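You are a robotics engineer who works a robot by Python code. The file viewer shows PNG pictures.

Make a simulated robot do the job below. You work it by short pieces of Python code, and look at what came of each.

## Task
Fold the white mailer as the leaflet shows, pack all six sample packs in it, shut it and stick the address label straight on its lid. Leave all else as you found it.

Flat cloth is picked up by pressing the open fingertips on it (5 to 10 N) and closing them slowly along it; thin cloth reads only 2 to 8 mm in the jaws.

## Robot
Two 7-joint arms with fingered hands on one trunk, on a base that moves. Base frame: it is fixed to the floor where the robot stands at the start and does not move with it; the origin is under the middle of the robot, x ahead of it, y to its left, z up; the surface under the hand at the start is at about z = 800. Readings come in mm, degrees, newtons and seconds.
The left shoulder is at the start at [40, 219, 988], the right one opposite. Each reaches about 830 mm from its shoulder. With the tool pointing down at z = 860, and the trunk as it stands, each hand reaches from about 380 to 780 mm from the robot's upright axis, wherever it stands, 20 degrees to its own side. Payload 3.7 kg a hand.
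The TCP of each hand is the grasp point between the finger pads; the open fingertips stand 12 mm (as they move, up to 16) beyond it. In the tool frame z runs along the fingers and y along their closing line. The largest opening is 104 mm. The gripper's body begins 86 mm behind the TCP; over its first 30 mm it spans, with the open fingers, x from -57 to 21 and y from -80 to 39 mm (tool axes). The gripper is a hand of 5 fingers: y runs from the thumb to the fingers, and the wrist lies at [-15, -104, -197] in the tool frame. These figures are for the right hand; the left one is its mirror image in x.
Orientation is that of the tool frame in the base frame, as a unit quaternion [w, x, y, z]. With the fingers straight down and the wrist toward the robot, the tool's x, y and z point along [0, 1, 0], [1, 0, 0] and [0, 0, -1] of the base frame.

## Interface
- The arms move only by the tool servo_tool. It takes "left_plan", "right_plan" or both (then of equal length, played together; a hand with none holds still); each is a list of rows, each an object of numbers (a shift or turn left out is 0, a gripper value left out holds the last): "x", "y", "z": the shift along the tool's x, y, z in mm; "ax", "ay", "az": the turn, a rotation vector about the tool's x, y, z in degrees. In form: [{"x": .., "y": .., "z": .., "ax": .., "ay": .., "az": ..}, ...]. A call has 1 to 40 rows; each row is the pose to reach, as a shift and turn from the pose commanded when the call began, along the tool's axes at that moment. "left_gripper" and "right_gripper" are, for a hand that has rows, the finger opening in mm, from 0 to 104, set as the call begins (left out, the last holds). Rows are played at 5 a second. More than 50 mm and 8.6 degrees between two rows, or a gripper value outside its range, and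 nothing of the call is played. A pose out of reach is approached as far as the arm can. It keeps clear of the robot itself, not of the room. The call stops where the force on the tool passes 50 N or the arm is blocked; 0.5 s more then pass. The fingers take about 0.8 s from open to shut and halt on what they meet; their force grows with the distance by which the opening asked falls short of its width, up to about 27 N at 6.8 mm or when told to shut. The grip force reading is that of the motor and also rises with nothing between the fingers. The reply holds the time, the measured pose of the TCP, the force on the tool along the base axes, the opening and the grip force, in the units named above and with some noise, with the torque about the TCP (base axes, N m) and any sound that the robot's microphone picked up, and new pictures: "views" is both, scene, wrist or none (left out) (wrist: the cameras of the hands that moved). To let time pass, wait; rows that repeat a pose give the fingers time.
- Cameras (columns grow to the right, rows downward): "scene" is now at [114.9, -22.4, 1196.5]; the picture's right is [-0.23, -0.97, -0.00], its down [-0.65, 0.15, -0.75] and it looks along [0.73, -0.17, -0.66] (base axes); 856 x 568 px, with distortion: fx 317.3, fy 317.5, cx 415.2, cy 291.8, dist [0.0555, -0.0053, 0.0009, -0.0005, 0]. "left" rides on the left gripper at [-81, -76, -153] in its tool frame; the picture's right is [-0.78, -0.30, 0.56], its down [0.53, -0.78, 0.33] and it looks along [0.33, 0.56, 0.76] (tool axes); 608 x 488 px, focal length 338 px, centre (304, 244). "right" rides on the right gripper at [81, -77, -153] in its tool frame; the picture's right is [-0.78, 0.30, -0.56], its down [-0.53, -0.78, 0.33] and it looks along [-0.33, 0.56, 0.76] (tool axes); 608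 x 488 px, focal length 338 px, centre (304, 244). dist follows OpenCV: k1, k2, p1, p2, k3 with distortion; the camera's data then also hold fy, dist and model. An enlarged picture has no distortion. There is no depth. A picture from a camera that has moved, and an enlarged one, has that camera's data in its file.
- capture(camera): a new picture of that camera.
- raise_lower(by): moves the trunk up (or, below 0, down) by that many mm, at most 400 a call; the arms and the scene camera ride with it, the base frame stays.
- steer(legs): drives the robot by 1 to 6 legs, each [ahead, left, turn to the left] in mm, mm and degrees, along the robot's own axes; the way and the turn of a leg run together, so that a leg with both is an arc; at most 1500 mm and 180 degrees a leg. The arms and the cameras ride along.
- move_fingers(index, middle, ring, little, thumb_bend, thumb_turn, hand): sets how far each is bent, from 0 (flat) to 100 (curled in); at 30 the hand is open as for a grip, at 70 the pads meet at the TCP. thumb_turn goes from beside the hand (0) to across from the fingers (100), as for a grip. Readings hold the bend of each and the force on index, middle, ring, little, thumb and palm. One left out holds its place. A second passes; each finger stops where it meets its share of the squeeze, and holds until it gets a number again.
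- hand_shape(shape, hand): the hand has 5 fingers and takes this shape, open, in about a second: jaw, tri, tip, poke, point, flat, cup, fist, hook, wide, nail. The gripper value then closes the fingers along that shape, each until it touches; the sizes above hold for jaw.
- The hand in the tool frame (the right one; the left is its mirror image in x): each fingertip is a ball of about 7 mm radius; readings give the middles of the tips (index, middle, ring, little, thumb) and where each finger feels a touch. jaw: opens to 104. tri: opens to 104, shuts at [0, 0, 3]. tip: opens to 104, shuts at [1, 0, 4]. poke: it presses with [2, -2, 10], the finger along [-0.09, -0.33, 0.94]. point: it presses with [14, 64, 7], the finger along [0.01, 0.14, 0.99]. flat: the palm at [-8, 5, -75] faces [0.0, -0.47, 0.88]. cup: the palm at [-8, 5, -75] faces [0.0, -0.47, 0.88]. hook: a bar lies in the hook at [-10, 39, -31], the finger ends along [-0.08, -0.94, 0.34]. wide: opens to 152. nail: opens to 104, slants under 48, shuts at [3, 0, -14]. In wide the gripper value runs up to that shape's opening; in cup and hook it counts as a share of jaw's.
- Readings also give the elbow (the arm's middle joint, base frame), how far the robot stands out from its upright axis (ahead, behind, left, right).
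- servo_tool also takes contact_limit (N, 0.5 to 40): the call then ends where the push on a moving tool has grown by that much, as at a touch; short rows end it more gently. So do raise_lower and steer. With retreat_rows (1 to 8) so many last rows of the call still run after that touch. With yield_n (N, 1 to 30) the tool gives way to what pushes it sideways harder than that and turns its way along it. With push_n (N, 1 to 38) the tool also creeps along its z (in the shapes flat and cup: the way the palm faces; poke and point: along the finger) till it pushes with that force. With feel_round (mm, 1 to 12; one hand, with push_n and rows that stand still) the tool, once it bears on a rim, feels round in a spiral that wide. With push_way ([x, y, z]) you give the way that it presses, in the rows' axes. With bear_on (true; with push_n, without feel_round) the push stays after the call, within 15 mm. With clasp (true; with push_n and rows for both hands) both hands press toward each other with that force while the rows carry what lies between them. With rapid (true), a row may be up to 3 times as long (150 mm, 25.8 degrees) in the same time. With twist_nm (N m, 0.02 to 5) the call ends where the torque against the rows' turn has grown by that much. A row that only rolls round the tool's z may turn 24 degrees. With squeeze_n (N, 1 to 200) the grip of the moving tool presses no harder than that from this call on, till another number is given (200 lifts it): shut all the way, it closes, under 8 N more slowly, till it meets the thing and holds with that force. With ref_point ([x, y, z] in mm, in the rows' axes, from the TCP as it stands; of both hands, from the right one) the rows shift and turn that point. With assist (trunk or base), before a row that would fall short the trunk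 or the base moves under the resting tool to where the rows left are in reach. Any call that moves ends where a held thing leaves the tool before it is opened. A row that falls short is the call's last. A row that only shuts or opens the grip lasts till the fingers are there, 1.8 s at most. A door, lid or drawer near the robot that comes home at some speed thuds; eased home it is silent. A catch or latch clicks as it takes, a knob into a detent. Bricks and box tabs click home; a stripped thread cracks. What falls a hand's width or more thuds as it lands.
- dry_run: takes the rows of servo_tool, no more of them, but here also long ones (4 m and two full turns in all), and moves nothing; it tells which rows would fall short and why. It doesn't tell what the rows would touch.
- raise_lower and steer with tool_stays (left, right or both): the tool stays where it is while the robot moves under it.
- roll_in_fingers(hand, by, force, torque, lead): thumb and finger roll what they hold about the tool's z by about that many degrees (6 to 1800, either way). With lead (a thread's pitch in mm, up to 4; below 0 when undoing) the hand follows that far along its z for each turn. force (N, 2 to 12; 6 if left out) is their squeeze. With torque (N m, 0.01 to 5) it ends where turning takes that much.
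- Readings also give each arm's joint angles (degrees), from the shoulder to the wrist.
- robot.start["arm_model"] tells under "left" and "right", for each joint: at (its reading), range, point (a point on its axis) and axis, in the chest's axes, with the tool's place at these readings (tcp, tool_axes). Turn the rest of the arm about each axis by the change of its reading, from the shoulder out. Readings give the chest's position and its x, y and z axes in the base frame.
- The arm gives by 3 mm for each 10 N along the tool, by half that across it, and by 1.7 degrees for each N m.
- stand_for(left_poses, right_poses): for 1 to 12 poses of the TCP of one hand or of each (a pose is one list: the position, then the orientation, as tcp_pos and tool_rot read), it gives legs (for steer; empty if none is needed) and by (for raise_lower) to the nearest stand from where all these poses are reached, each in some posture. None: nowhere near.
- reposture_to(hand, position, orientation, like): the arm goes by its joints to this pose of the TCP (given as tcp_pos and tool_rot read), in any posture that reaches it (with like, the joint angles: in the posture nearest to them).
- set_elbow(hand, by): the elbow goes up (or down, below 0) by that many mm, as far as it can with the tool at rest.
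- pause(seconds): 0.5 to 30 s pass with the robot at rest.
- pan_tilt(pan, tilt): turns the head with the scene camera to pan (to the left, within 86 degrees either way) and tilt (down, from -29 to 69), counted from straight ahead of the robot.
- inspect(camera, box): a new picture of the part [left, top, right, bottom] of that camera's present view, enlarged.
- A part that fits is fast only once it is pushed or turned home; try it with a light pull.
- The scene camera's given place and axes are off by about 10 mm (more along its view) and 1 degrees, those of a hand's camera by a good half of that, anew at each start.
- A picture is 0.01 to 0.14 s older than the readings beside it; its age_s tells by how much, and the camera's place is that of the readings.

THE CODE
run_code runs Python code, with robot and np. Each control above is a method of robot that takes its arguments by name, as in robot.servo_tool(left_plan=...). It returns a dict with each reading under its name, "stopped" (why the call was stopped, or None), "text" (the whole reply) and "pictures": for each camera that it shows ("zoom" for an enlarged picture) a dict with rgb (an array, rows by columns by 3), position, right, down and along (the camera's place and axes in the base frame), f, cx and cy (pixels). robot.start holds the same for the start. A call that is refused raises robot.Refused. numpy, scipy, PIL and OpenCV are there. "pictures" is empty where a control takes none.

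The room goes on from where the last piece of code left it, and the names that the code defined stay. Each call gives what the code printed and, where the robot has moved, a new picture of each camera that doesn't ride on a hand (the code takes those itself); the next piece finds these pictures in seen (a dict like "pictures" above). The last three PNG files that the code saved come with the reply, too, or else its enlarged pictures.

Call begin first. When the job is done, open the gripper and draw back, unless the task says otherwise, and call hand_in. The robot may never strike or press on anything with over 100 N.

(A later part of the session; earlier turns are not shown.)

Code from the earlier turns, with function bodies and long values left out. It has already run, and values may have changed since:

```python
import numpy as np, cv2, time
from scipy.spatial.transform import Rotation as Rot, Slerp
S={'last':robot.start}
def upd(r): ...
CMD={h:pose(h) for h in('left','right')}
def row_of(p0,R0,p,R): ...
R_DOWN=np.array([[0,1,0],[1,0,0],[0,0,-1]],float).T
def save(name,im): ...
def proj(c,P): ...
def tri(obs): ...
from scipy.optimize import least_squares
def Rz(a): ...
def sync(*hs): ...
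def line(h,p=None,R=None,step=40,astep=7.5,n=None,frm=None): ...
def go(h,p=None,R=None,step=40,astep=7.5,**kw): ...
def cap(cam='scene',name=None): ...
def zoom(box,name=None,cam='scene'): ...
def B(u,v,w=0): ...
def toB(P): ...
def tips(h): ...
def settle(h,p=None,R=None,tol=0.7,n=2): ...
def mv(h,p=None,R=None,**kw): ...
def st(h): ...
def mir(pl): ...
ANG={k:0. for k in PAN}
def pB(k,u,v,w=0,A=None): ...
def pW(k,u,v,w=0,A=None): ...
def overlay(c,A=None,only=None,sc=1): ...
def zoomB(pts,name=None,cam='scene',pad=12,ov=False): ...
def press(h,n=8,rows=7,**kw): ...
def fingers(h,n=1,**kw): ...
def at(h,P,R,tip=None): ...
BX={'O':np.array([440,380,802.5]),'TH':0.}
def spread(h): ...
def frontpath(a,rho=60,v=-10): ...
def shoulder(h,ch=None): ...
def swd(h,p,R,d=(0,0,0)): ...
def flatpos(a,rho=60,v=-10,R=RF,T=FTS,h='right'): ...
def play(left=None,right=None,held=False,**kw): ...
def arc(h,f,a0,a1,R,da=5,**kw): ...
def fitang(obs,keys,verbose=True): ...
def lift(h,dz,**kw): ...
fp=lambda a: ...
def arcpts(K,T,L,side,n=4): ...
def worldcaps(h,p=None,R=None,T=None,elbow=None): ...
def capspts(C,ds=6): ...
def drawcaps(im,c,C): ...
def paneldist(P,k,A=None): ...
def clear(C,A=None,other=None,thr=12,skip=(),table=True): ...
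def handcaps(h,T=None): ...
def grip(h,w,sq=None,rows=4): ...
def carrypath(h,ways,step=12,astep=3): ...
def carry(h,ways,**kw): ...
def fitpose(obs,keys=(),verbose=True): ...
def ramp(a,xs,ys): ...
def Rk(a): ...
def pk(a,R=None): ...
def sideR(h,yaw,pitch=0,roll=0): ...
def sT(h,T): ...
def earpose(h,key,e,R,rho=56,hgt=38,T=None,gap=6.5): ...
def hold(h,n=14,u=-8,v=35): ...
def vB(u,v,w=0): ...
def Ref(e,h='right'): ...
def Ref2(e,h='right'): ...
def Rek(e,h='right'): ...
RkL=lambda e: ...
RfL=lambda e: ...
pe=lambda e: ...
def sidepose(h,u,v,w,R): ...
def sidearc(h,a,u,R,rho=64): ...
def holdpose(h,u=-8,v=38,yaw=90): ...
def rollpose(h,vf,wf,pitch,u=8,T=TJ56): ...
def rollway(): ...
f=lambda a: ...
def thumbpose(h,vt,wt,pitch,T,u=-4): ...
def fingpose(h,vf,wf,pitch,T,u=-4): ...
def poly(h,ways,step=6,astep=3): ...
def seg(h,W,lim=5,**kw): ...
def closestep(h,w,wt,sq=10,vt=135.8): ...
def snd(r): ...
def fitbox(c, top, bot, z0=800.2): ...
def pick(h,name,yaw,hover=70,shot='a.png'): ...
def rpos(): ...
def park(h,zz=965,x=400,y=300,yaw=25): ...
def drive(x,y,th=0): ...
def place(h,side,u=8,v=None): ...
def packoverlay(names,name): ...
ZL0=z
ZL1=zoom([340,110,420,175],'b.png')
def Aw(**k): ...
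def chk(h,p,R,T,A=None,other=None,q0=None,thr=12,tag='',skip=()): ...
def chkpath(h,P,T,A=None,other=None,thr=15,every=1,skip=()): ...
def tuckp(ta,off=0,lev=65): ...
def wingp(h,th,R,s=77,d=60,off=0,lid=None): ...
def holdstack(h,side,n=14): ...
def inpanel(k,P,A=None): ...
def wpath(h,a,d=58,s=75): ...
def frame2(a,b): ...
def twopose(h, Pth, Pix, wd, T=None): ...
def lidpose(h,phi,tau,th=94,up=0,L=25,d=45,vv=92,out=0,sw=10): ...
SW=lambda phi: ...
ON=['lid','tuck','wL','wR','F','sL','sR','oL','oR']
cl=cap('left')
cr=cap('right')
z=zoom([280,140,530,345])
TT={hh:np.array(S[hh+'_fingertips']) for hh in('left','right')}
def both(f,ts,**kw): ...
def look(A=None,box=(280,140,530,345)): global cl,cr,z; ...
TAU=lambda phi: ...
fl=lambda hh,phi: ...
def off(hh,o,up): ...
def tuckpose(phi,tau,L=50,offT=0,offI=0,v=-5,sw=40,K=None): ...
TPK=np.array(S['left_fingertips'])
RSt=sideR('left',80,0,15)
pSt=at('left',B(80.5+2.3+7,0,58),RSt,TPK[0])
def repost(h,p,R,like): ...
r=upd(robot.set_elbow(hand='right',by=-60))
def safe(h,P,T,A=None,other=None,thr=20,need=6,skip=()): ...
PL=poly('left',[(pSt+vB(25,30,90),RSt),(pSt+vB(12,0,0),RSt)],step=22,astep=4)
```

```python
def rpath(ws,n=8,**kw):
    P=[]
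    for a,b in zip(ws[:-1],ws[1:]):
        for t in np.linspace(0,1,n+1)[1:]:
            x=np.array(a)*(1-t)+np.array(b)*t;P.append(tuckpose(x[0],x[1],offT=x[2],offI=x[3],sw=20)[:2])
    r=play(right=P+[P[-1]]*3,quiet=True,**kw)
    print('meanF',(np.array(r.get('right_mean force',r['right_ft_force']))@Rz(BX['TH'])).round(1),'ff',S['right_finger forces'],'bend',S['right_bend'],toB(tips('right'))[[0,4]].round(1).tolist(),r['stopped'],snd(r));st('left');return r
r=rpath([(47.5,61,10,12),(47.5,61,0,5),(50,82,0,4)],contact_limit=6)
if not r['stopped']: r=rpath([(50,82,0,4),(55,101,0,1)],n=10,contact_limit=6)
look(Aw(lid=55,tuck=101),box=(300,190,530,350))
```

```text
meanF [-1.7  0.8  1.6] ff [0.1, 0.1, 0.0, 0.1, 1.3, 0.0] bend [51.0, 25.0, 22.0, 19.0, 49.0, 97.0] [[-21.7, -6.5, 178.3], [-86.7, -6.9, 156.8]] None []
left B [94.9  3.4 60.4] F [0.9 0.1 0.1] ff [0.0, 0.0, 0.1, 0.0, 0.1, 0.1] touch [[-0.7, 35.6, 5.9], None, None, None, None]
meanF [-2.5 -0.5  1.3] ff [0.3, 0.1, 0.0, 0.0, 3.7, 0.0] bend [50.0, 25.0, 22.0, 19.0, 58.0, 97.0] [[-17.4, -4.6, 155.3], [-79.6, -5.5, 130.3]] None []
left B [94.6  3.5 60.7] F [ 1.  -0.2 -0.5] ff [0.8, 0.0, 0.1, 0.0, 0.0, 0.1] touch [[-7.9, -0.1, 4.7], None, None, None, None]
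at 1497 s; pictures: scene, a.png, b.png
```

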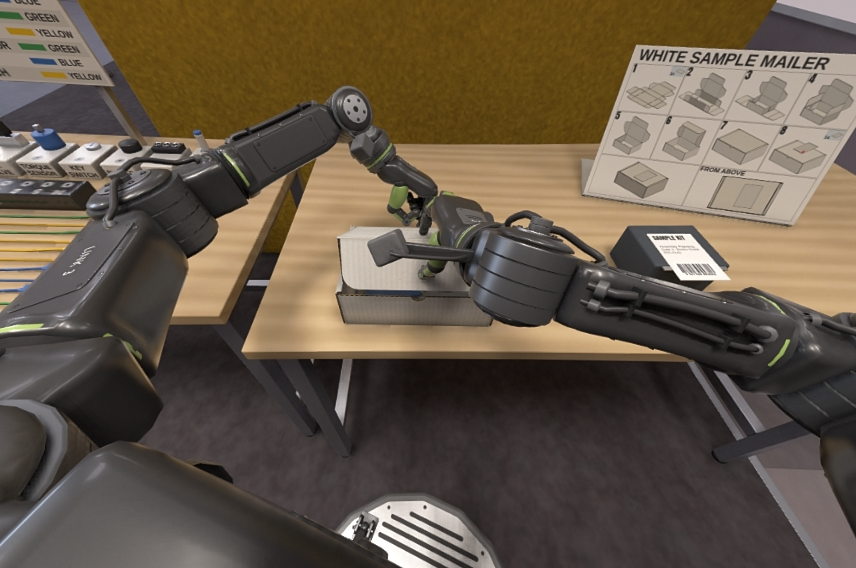

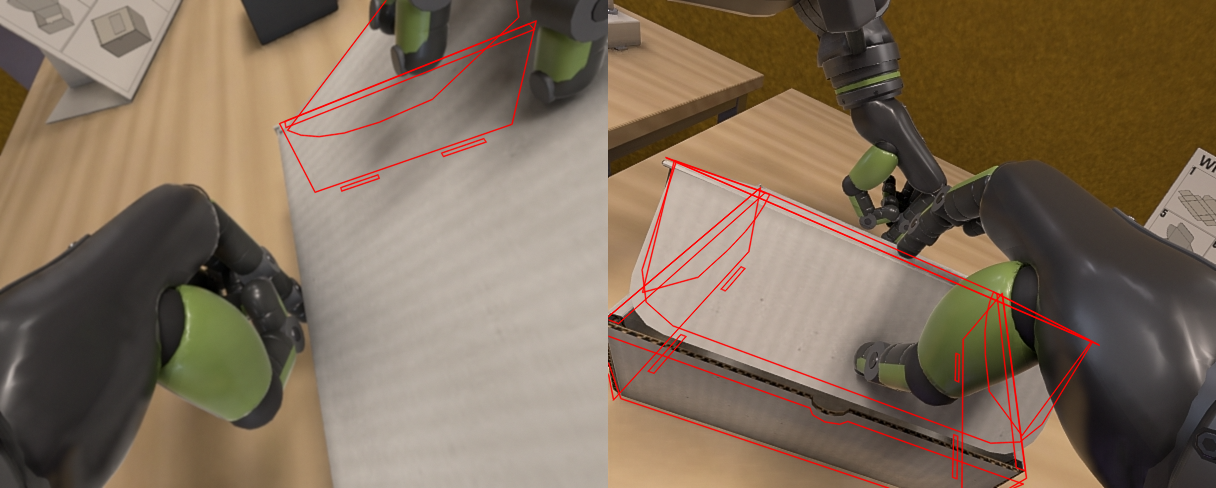

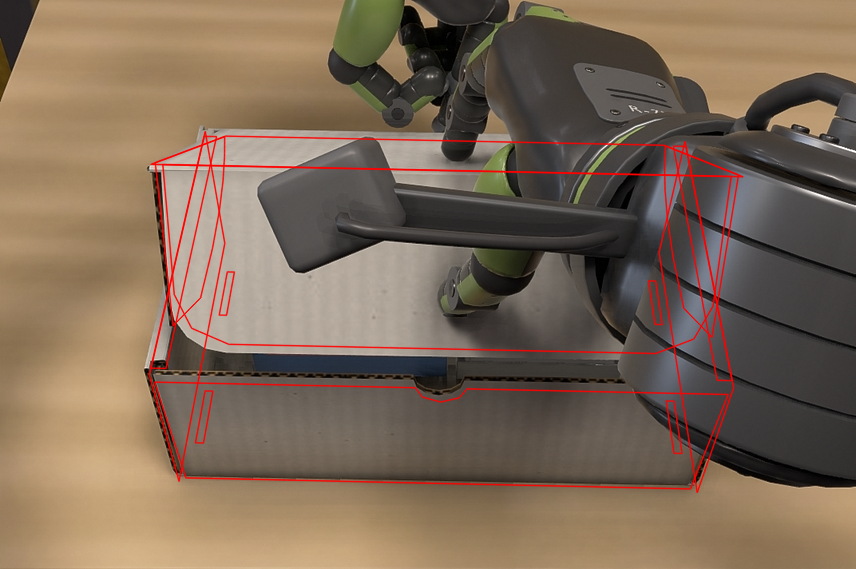

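```python
def fit3(obs,keys=()):
    def setx(x):
        BX['O']=np.array([x[0],x[1],BX['O'][2]]);BX['TH']=x[2];ANG.update(zip(keys,x[3:]))
    def f(x):
        setx(x);return np.ravel([(proj(c,pW(k,*uvw))-np.array(px)) for c,k,uvw,px in obs])
    s=least_squares(f,[*BX['O'][:2],BX['TH']]+[ANG[k] for k in keys]);setx(s.x)
    print(BX,{k:round(ANG[k],1) for k in keys},'res',s.fun.round(1))
ANG.update(lid=55,tuck=100)
BXo=dict(BX)
fit3([(z,'F',(-162,122.5,-1),(150,371)),(z,'base',(-82.5,126.5,-2),(179,475)),(z,'base',(-82.5,-126.5,-2),(696,486)),(z,'lid',(319.5,116,-1),(151,168)),(z,'K',(160.5,122.5,-1),(204,129)),(z,'tuck',(396,89,-2.3),(232,353)),(z,'F',(-151.5,0,-1),(441,391)),
      (cr,'tuck',(396,89,-2.3),(60,339)),(cr,'tuck',(396,-89,-2.3),(395,453)),(cr,'F',(-162,-122.5,-1),(413,471)),(cr,'lid',(319.5,116,-1),(58,163)),(cr,'lid',(319.5,-116,-1),(486,345)),(cr,'F',(-151.5,0,-1),(222,412)),(cl,'K',(160.5,-122.5,-1),(279,130))],keys=('K','lid','tuck','F'))
hg=pB('lid',160.5,0,0);tp=pB('tuck',396,0,-2.3);fw=pB('F',-162,0,0)
print('hinge',hg,'tip',tp,'wall',fw,'r tip',np.linalg.norm(tp-hg),'r wall',np.linalg.norm(fw-hg))
print('thumb',inpanel('tuck',tips('right')[4])-[319.5,0,0],'index',inpanel('lid',tips('right')[0])-[160.5,0,0])
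save('a.png',np.hstack([overlay(cl,only=ON),overlay(cr,only=ON)]));save('b.png',overlay(z,only=ON))
```

```text
{'O': array([473.99, 366.07, 802.5 ]), 'TH': np.float64(-1.4257216733863443)} {'K': np.float64(90.8), 'lid': np.float64(55.8), 'tuck': np.float64(94.9), 'F': np.float64(87.4)} res [  8.    1.7   1.    1.8   2.   -1.9  -1.1  -0.9   5.8   1.8  -3.8   2.7   1.3   0.1  -3.8  -2.6 -10.2  -0.3   1.5  -0.5  -1.1  -2.7   2.9  -1.1  -1.1  -0.1
  -3.8  -0.3]
hinge [79.35  0.   79.99] tip [-91.93   0.   101.4 ] wall [-84.16   0.    81.42] r tip 172.6090680180059 r wall 163.5138838772126
thumb [47.53 -4.69 -9.46] index [126.27  -4.39  -7.  ]
at 1497 s; pictures: a.png, b.png
```

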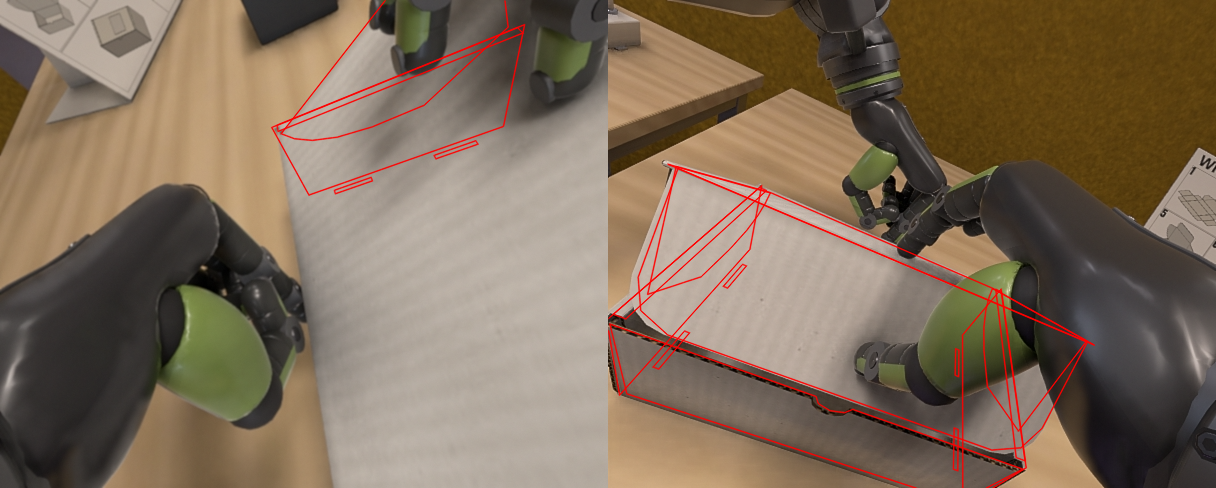

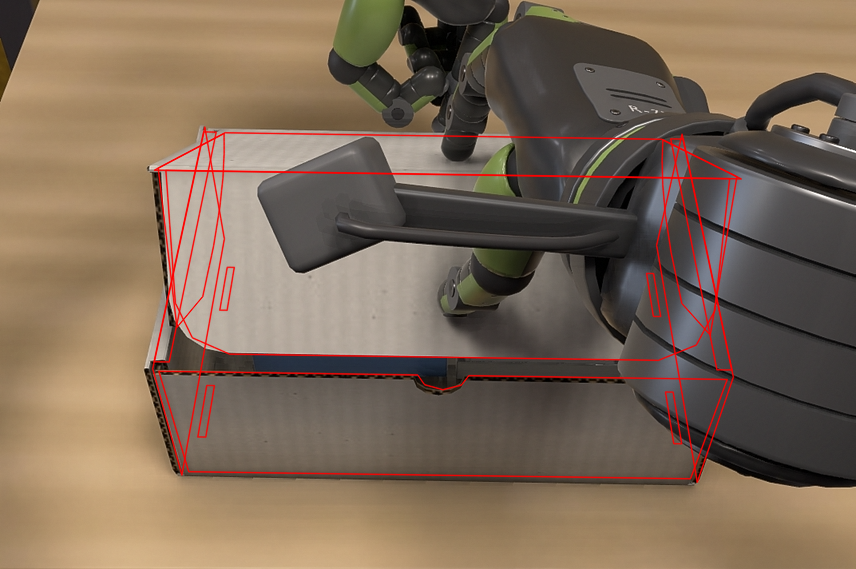

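```python
za=zoom([345,270,425,320]);zb=zoom([60,320,260,450],cam='right')
save('a.png',za['rgb']);save('b.png',zb['rgb']);print(toB(za['position']),toB(zb['position']))
```

```text
[-393.45    7.58  458.93] [-184.57   21.68  269.91]
at 1497 s; pictures: a.png, b.png
```

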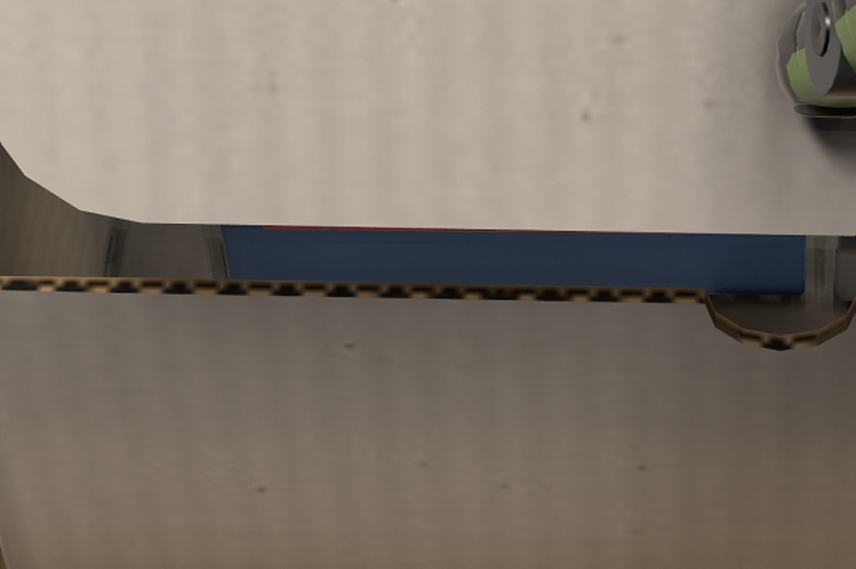

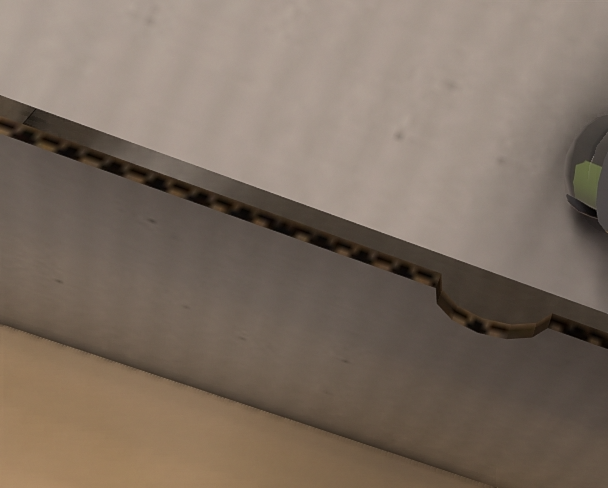

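```python
TT['right']=np.array(S['right_fingertips']);sync('right')
def rpath(ws,n=8,L=48,**kw):
    P=[]
    for a,b in zip(ws[:-1],ws[1:]):
        for t in np.linspace(0,1,n+1)[1:]:
            x=np.array(a)*(1-t)+np.array(b)*t;P.append(tuckpose(x[0],x[1],L=L,offT=x[2],offI=x[3],sw=20)[:2])
    P=line('right',*P[0],step=3,astep=1.5)[:-1]+P
    r=play(right=P+[P[-1]]*3,quiet=True,**kw)
    print('meanF',(np.array(r.get('right_mean force',r['right_ft_force']))@Rz(BX['TH'])).round(1),'ff',S['right_finger forces'],'bend',S['right_bend'],toB(tips('right'))[[0,4]].round(1).tolist(),r['stopped'],snd(r));st('left');return r
r=rpath([(55.8,95,0,-1),(57,104,0,-1),(59.5,104,0,-1)],n=5,contact_limit=6)
za=zoom([345,270,425,320]);zb=cap('right')
save('a.png',za['rgb']);save('b.png',zb['rgb']);print(toB(za['position']),toB(zb['position']))
```

```text
!! ['stopped in row 2 (right hand): the held thing left the tool; the commanded pose is now the measured one']
meanF [-3.   0.4  2.8] ff [2.1, 0.0, 0.0, 0.0, 3.4, 0.0] bend [50.0, 25.0, 22.0, 19.0, 58.0, 98.0] [[-22.0, -3.9, 148.6], [-77.1, -3.1, 119.8]] None []
left B [90.   2.7 60.7] F [0.9 0.2 0.7] ff [0.8, 0.1, 0.0, 0.1, 0.1, 0.0] touch [[-8.0, 0.2, 4.4], None, None, None, None]
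[-393.45    7.78  458.93] [-195.54   21.91  242.74]
at 1502 s; pictures: scene, a.png, b.png
```

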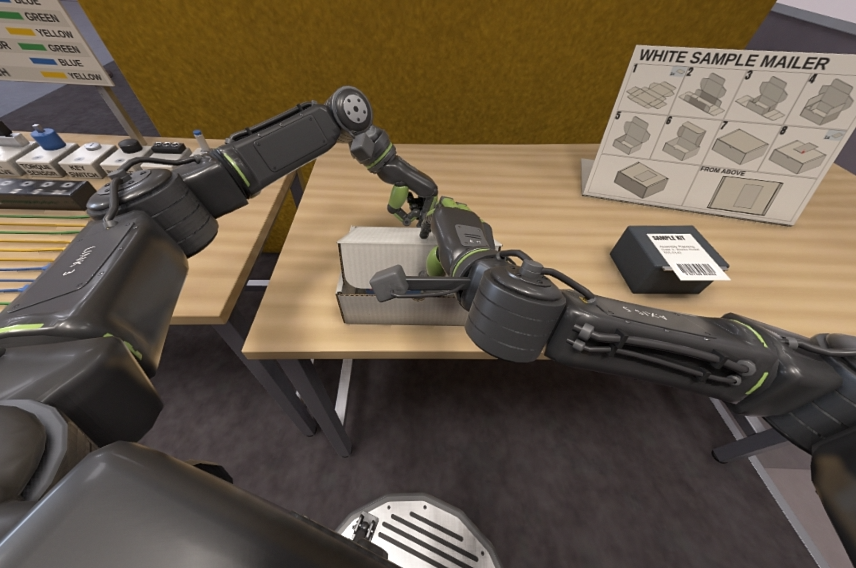

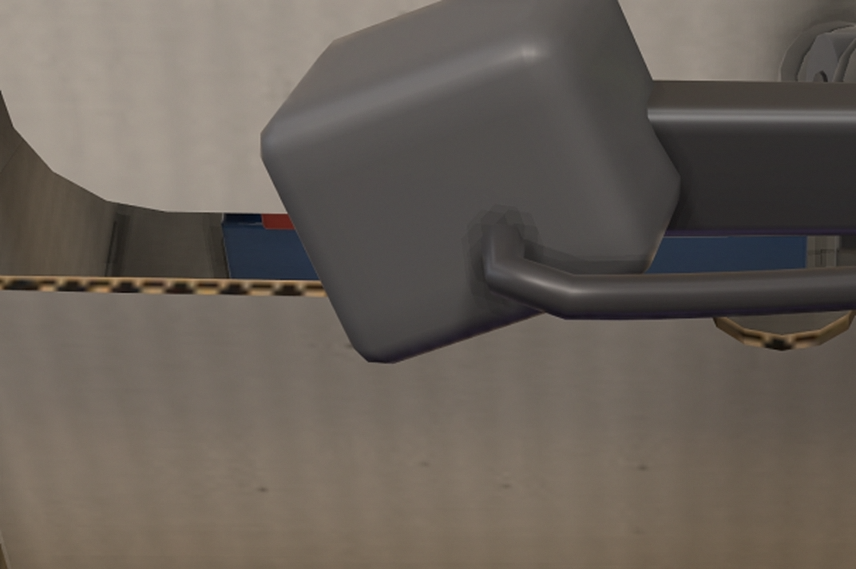

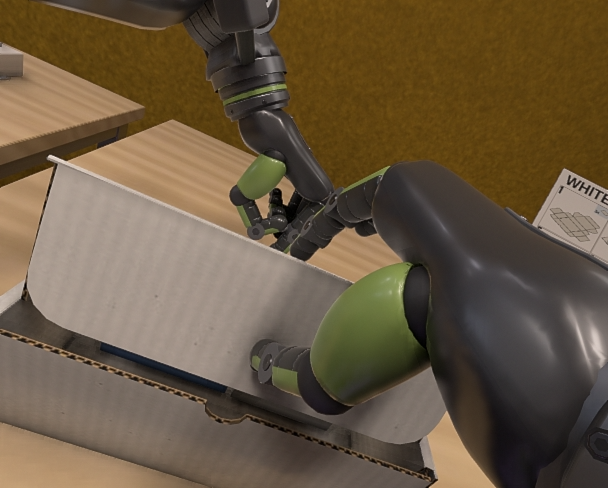

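```python
r=rpath([(59.5,104,0,-1),(63,103.5,0,-1),(67.5,103,0,-1)],n=5,contact_limit=5)
za=zoom([320,225,520,340]);zb=cap('right')
save('a.png',za['rgb']);save('b.png',zb['rgb'])
```

```text
meanF [-1.3  1.2  1.9] ff [2.1, 0.1, 0.0, 0.1, 2.5, 0.0] bend [50.0, 25.0, 22.0, 19.0, 58.0, 97.0] [[-29.8, -5.2, 131.1], [-81.4, -4.0, 94.7]] None []
left B [90.2  2.7 60.7] F [1.2 0.3 0.3] ff [1.1, 0.1, 0.0, 0.0, 0.0, 0.0] touch [[-7.2, -2.4, 4.3], None, None, None, None]
at 1504 s; pictures: scene, a.png, b.png
```

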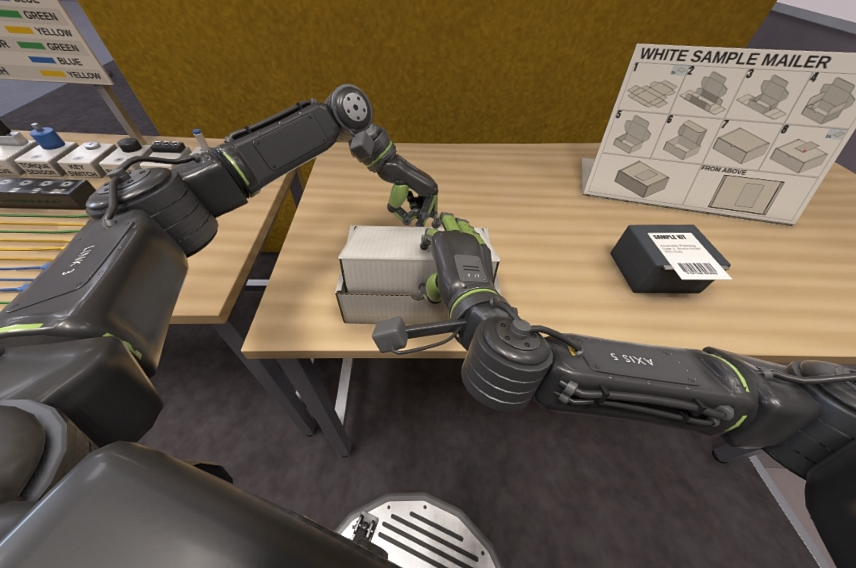

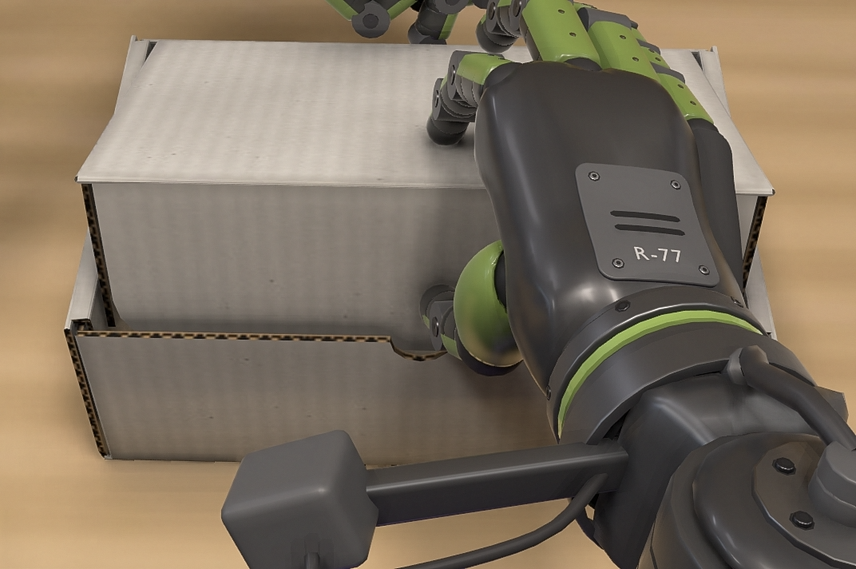

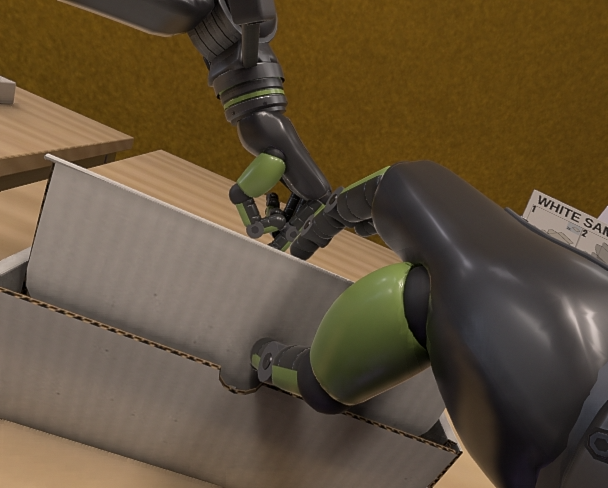

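```python
h='right';sync(h);TT[h]=np.array(S['right_fingertips']);p0,R0=CMD[h];Pix=p0+R0@TT[h][0]
def pit(a): return Rot.from_rotvec(vB(0,1,0)*np.radians(a)).as_matrix()@R0
P=[(Pix-pit(a)@TT[h][0],pit(a)) for a in np.linspace(2,26,13)]
print(toB(P[-1][0]+P[-1][1]@TT[h][4]))
play(right=P+[P[-1]]*2,quiet=True,contact_limit=5);st(h)
fingers(h,n=2,thumb_bend=28);TT[h]=np.array(S['right_fingertips']);st(h)
R1=CMD[h][1];print(inpanel('lid',tips(h)[0],Aw(lid=67.5))-[160.5,0,0])
ix=lambda phi:(at(h,pW('lid',160.5+128,-4,-8.3,Aw(lid=phi)),R1,TT[h][0]),R1)
print(chkpath(h,[ix(89)],TT[h],Aw(lid=89,tuck=90),other=worldcaps('left'),thr=20))
for a,b in((68,76),(76,84)):
    P=[ix(x) for x in np.linspace(a,b,9)]
    r=play(right=line(h,*P[0],step=3)[:-1]+P+[P[-1]]*3,quiet=True,contact_limit=6);print(b,r.get('right_mean force'),S['right_finger forces'],r['stopped'],snd(r))
    if r['stopped']:break
za=zoom([320,225,520,340]);zb=cap('right')
save('a.png',za['rgb']);save('b.png',zb['rgb'])
```

```text
[-92.14  -4.   120.97]
  !! ['stopped in row 6 (right hand): the held thing left the tool; the commanded pose is now the measured one']
  !! ['stopped in row 3 (right hand): the held thing left the tool; the commanded pose is now the measured one']
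right B [-63.   -9.8 128.6] F [ 1.5 -0.3  2.7] ff [2.2, 0.0, 0.0, 0.0, 0.0, 0.1] touch [[4.2, 31.3, 9.2], None, None, None, None]
right tips [[3.2, 35.6, 3.2], [-11.5, 67.9, 2.8], [-27.8, 70.3, -3.8], [-46.5, 63.9, -23.8], [-2.4, -60.7, 0.6]] bend [48.0, 25.0, 22.0, 19.0, 29.0, 98.0]
right B [-63.4  -9.8 126.6] F [-0.2 -0.2  0.4] ff [0.4, 0.0, 0.0, 0.0, 0.0, 0.0] touch [[3.1, 32.2, 9.6], None, None, None, None]
[118.7   -7.23  -8.26]
right ikerr 0.0 q [ 71.  11. -78. 120.  30. -85.  85.] {('f0', 'lid'): 17.0, ('f0tip', 'lid'): -1.0, ('f1tip', 'lid'): 2.0, ('f2tip', 'lid'): 4.3, ('f3tip', 'lid'): 16.8}
{('f0', 'lid'): 17.0, ('f0tip', 'lid'): -1.0, ('f1tip', 'lid'): 2.0, ('f2tip', 'lid'): 4.3, ('f3tip', 'lid'): 16.8}
76 [1.24, 0.22, 2.23] [2.4, 0.1, 0.1, 0.0, 0.0, 0.1] None []
84 [0.51, -0.03, 1.43] [1.9, 0.1, 0.1, 0.0, 0.0, 0.0] None []
at 1519 s; pictures: scene, a.png, b.png
```

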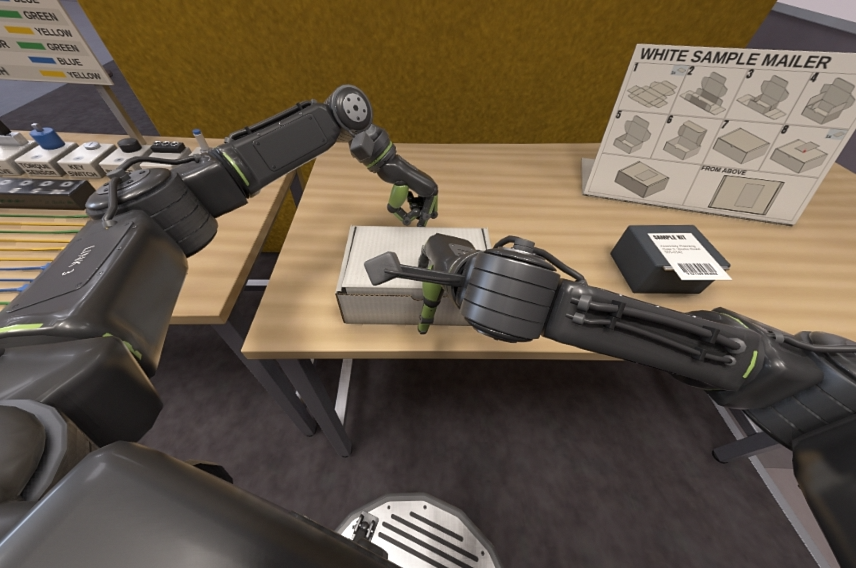

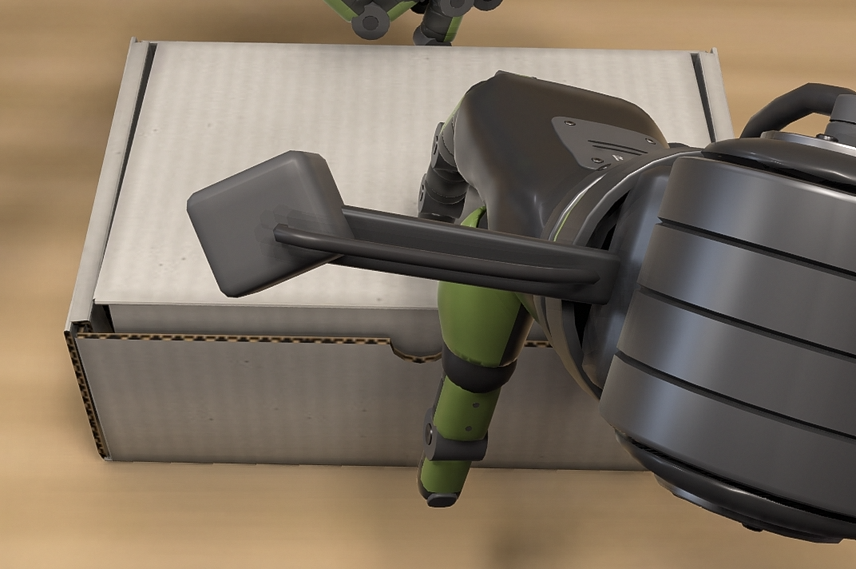

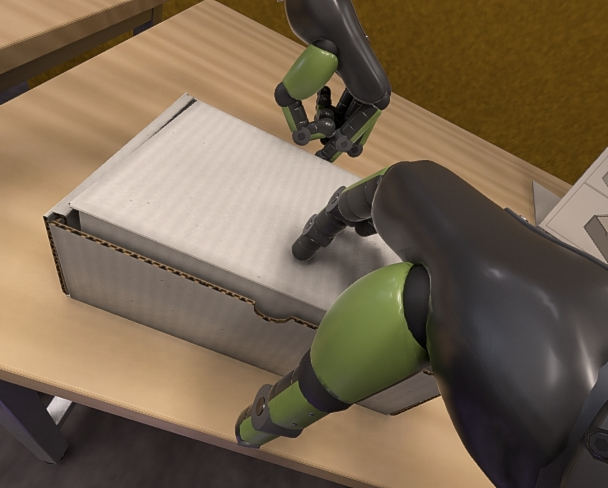

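```python
P=[ix(x) for x in np.linspace(84.5,94,20)]
r=play(right=P,quiet=True,contact_limit=3.5);print(r['stopped'],snd(r));upd(robot.pause(seconds=1));st(h);print(toB(tips(h))[:3])
za=zoom([320,225,520,340],'a.png')
sync(h);go(h,CMD[h][0]+[0,0,12],step=2,quiet=True);go(h,CMD[h][0]+vB(-20,-20,70),step=15,quiet=True);go(h,CMD[h][0]+vB(0,-150,40),step=25,quiet=True)
sync('left');go('left',CMD['left'][0]+vB(15,0,0),step=5,quiet=True);go('left',CMD['left'][0]+vB(0,30,110),step=20,quiet=True);go('left',B(40,210,230),sideR('left',50,-5,0),step=25,astep=5,quiet=True)
upd(robot.pause(seconds=2))
zb=zoom([320,225,520,340],'b.png')
```

```text
!! ["stopped in row 15 (right hand): the force on the tool changed by as much as was asked; the commanded pose now lies on the row's line, as far along as the tool got"]
stopped in row 15 (right hand): the force on the tool changed by as much as was asked; the commanded pose now lies on the row's line, as far along as the tool got ["stopped in row 15 (right hand): the force on the tool changed by as much as was asked; the commanded pose now lies on the row's line, as far along as the tool got"]
right B [-84.   -6.3  80.8] F [ 0.1 -0.1 -0.4] ff [0.1, 0.0, 0.1, 0.0, 0.0, 0.1] touch [[1.7, 41.3, 11.5], None, None, None, None]
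[[-47.73  -3.07  85.98]
 [-16.71 -19.1   88.73]
 [-15.41 -36.64  91.13]]
at 1536 s; pictures: scene, a.png, b.png
```

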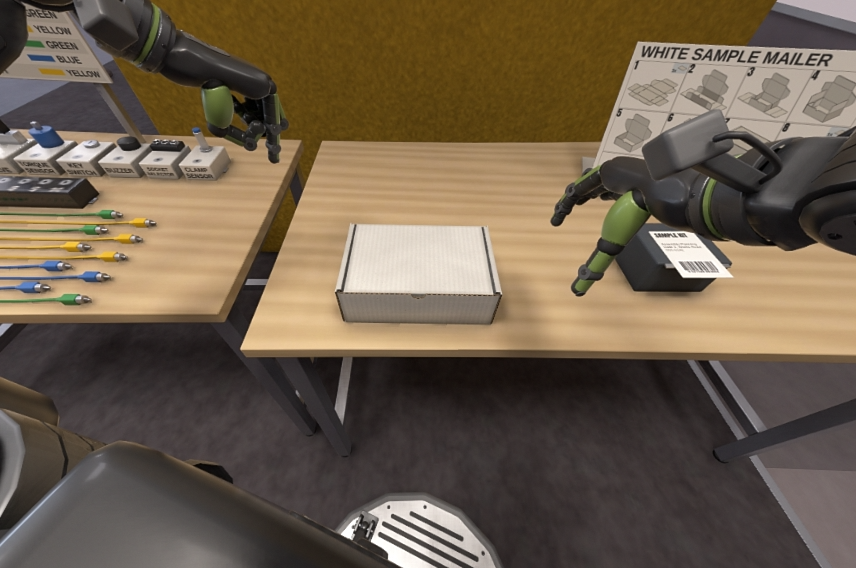

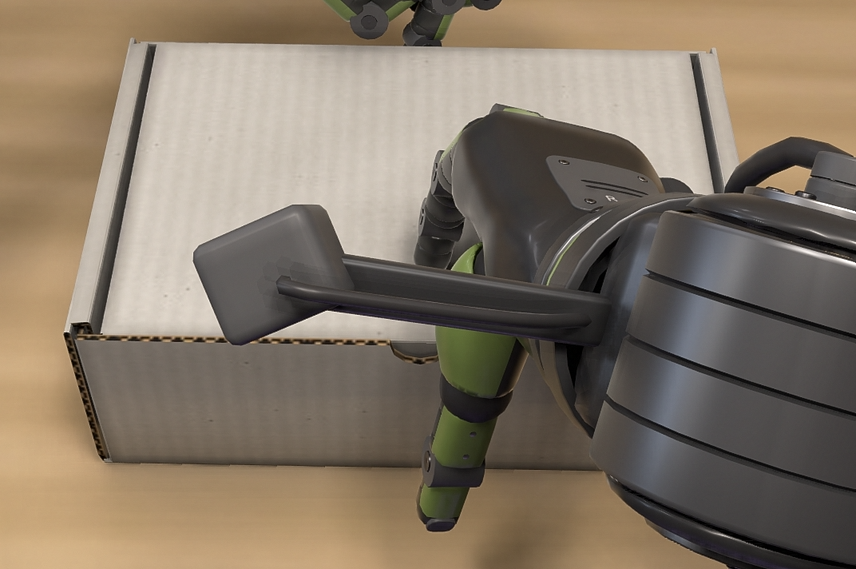

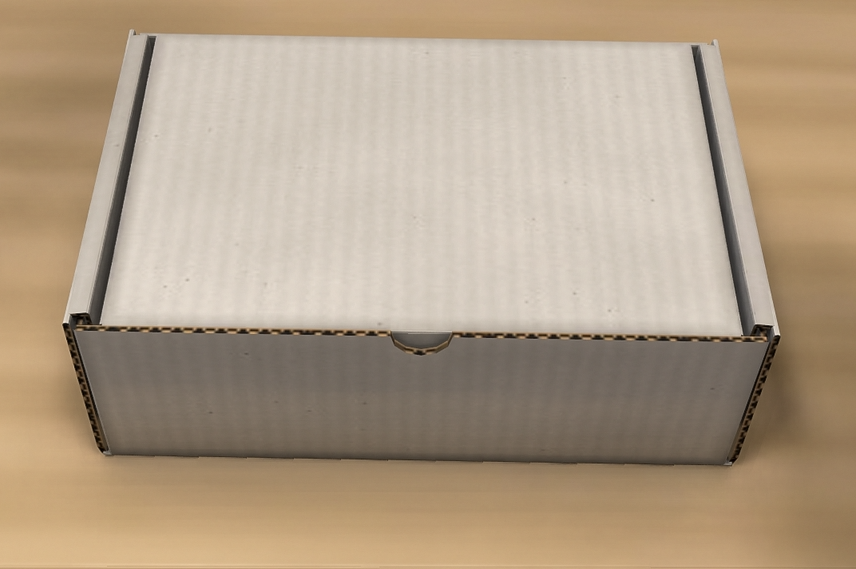

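```python
ZB0=zb
def park2(h): 
    o,th=rpos();sg=1 if h=='left' else -1
    return mv(h,o+Rz(th)@[470,sg*330,1010],Rz(th-sg*15)@R_DOWN,step=30,astep=6)
park2('left');park2('right')
drive(-60,380,0);drive(-60,-120,0)
upd(robot.pan_tilt(pan=0,tilt=45))
c=cap('scene')
zL=zoomB([[420,-160,885],[420,-20,885],[590,-20,885],[590,-160,885],[430,-100,800]],'a.png')
zF=zoomB([[770,-50,805],[640,-445,805],[830,-70,1000],[700,-465,1000]],'b.png',pad=2)
```

```text
left at B [ 57.38 154.6  207.2 ] q [93.5, 72.1, -66.4, 107.5, 86.2, -80.9, 20.4] elbow [313.5, 813.4, 1080.5] F [0.0, 0.0, 0.1] None
right at B [-180.   -460.29  208.7 ] q [75.4, 68.7, -43.3, 108.0, 81.6, -88.3, 19.8] elbow [-65.6, -141.9, 1049.1] F [-0.3, 0.0, 0.7] None
[-57.2, 375.9, -0.6] None []
[-51.4, -110.7, 0.2] None []
at 1549 s; pictures: scene, a.png, b.png
```

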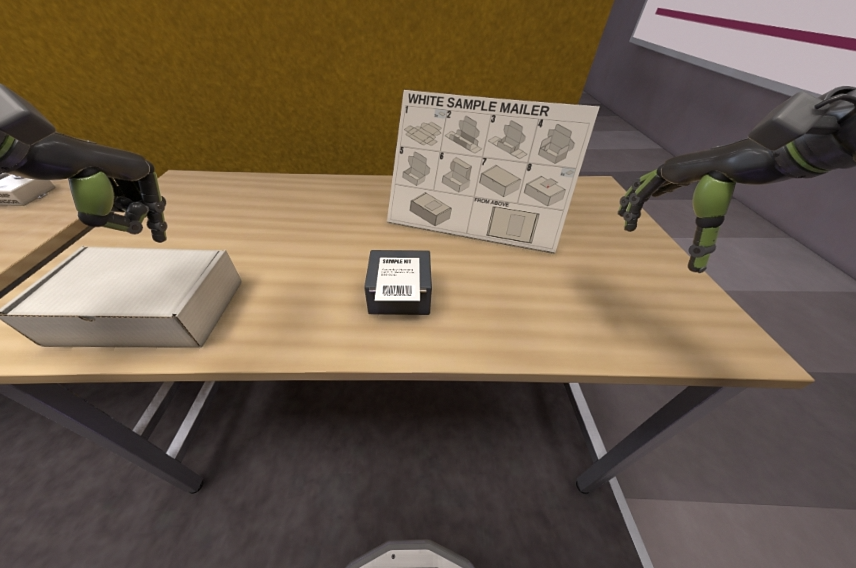

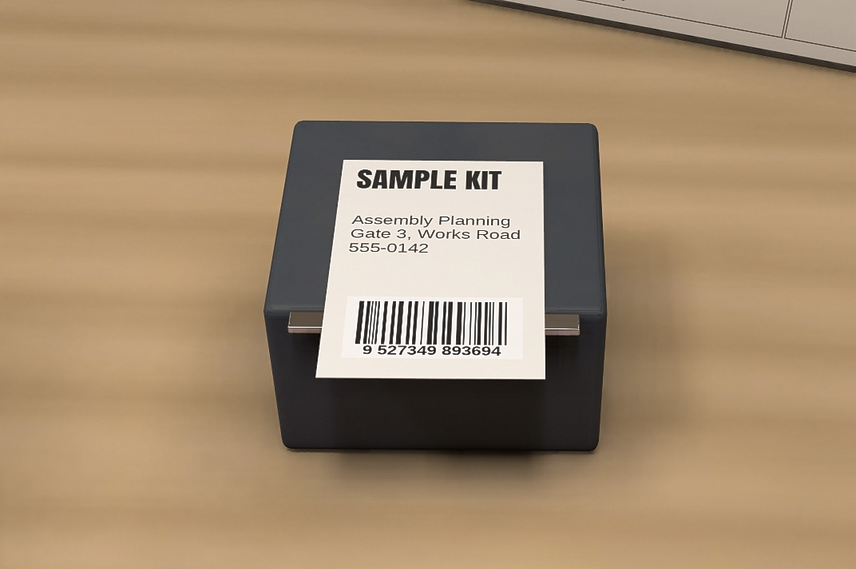

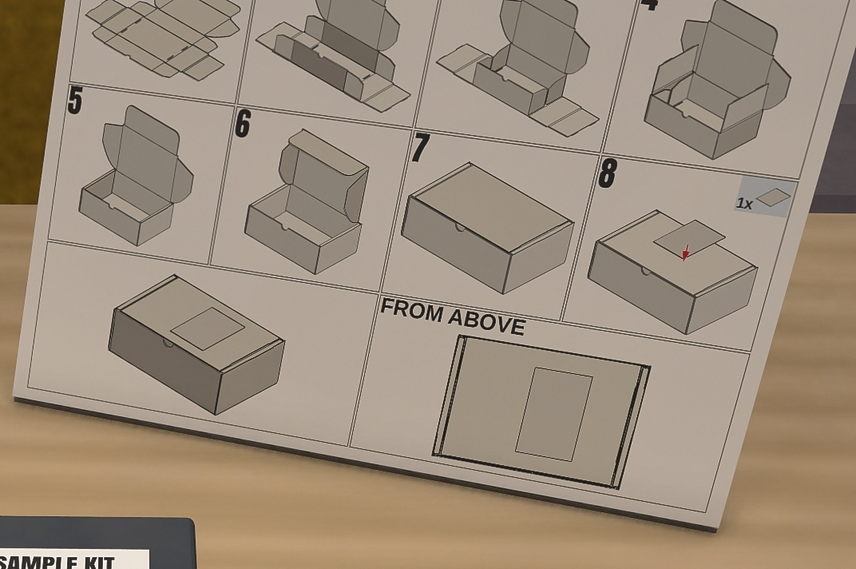

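```python
LP={'FL':[(zL,(316,378)),(ZL1,(233,96)),(ZL0,(269,170))],'FR':[(zL,(545,379)),(ZL1,(149,188)),(ZL0,(212,231))],'BR':[(zL,(543,161)),(ZL1,(474,232)),(ZL0,(481,263))],'BL':[(zL,(343,160)),(ZL1,(544,135)),(ZL0,(531,200))]}
LC={}
for k,o in LP.items():
    X,e=tri([(c_,np.array(u_,float)) for c_,u_ in o]);LC[k]=X;print(k,X,np.round(e,1))
print('len',np.linalg.norm(LC['BL']-LC['FL']),np.linalg.norm(LC['BR']-LC['FR']),'wid',np.linalg.norm(LC['FL']-LC['FR']),np.linalg.norm(LC['BL']-LC['BR']))
print('bar',tri([(zL,np.array((579,329.))),(ZL1,np.array((205,215.)))]),'box',tri([(zL,np.array((604,313.))),(ZL1,np.array((222,237.)))]),tri([(zL,np.array((597,125.))),(ZL1,np.array((538,279.)))]))
zA_=zoom([482,200,544,248],'a.png');zB_=zoom([402,186,460,234],'b.png')
```

```text
FL [425.48 -52.45 875.29] [0.8 0.1 0.9]
FR [ 424.96 -128.33  875.34] [0.8 0.4 0.7]
BR [ 538.88 -129.83  875.52] [1.  0.2 0.8]
BL [539.77 -53.49 875.4 ] [0.8 0.1 0.8]
len 114.29879872440888 113.93758615059835 wid 75.88807183805966 76.34789752937628
bar (array([ 449.37, -140.33,  874.99]), [0.43821940526131764, 0.43821940526129494]) box (array([ 458.8 , -149.55,  873.15]), [0.7007957226097125, 0.7007957226097887]) (array([ 566.74, -151.17,  872.8 ]), [0.3154486471820197, 0.3154486471819687])
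at 1549 s; pictures: a.png, b.png
```

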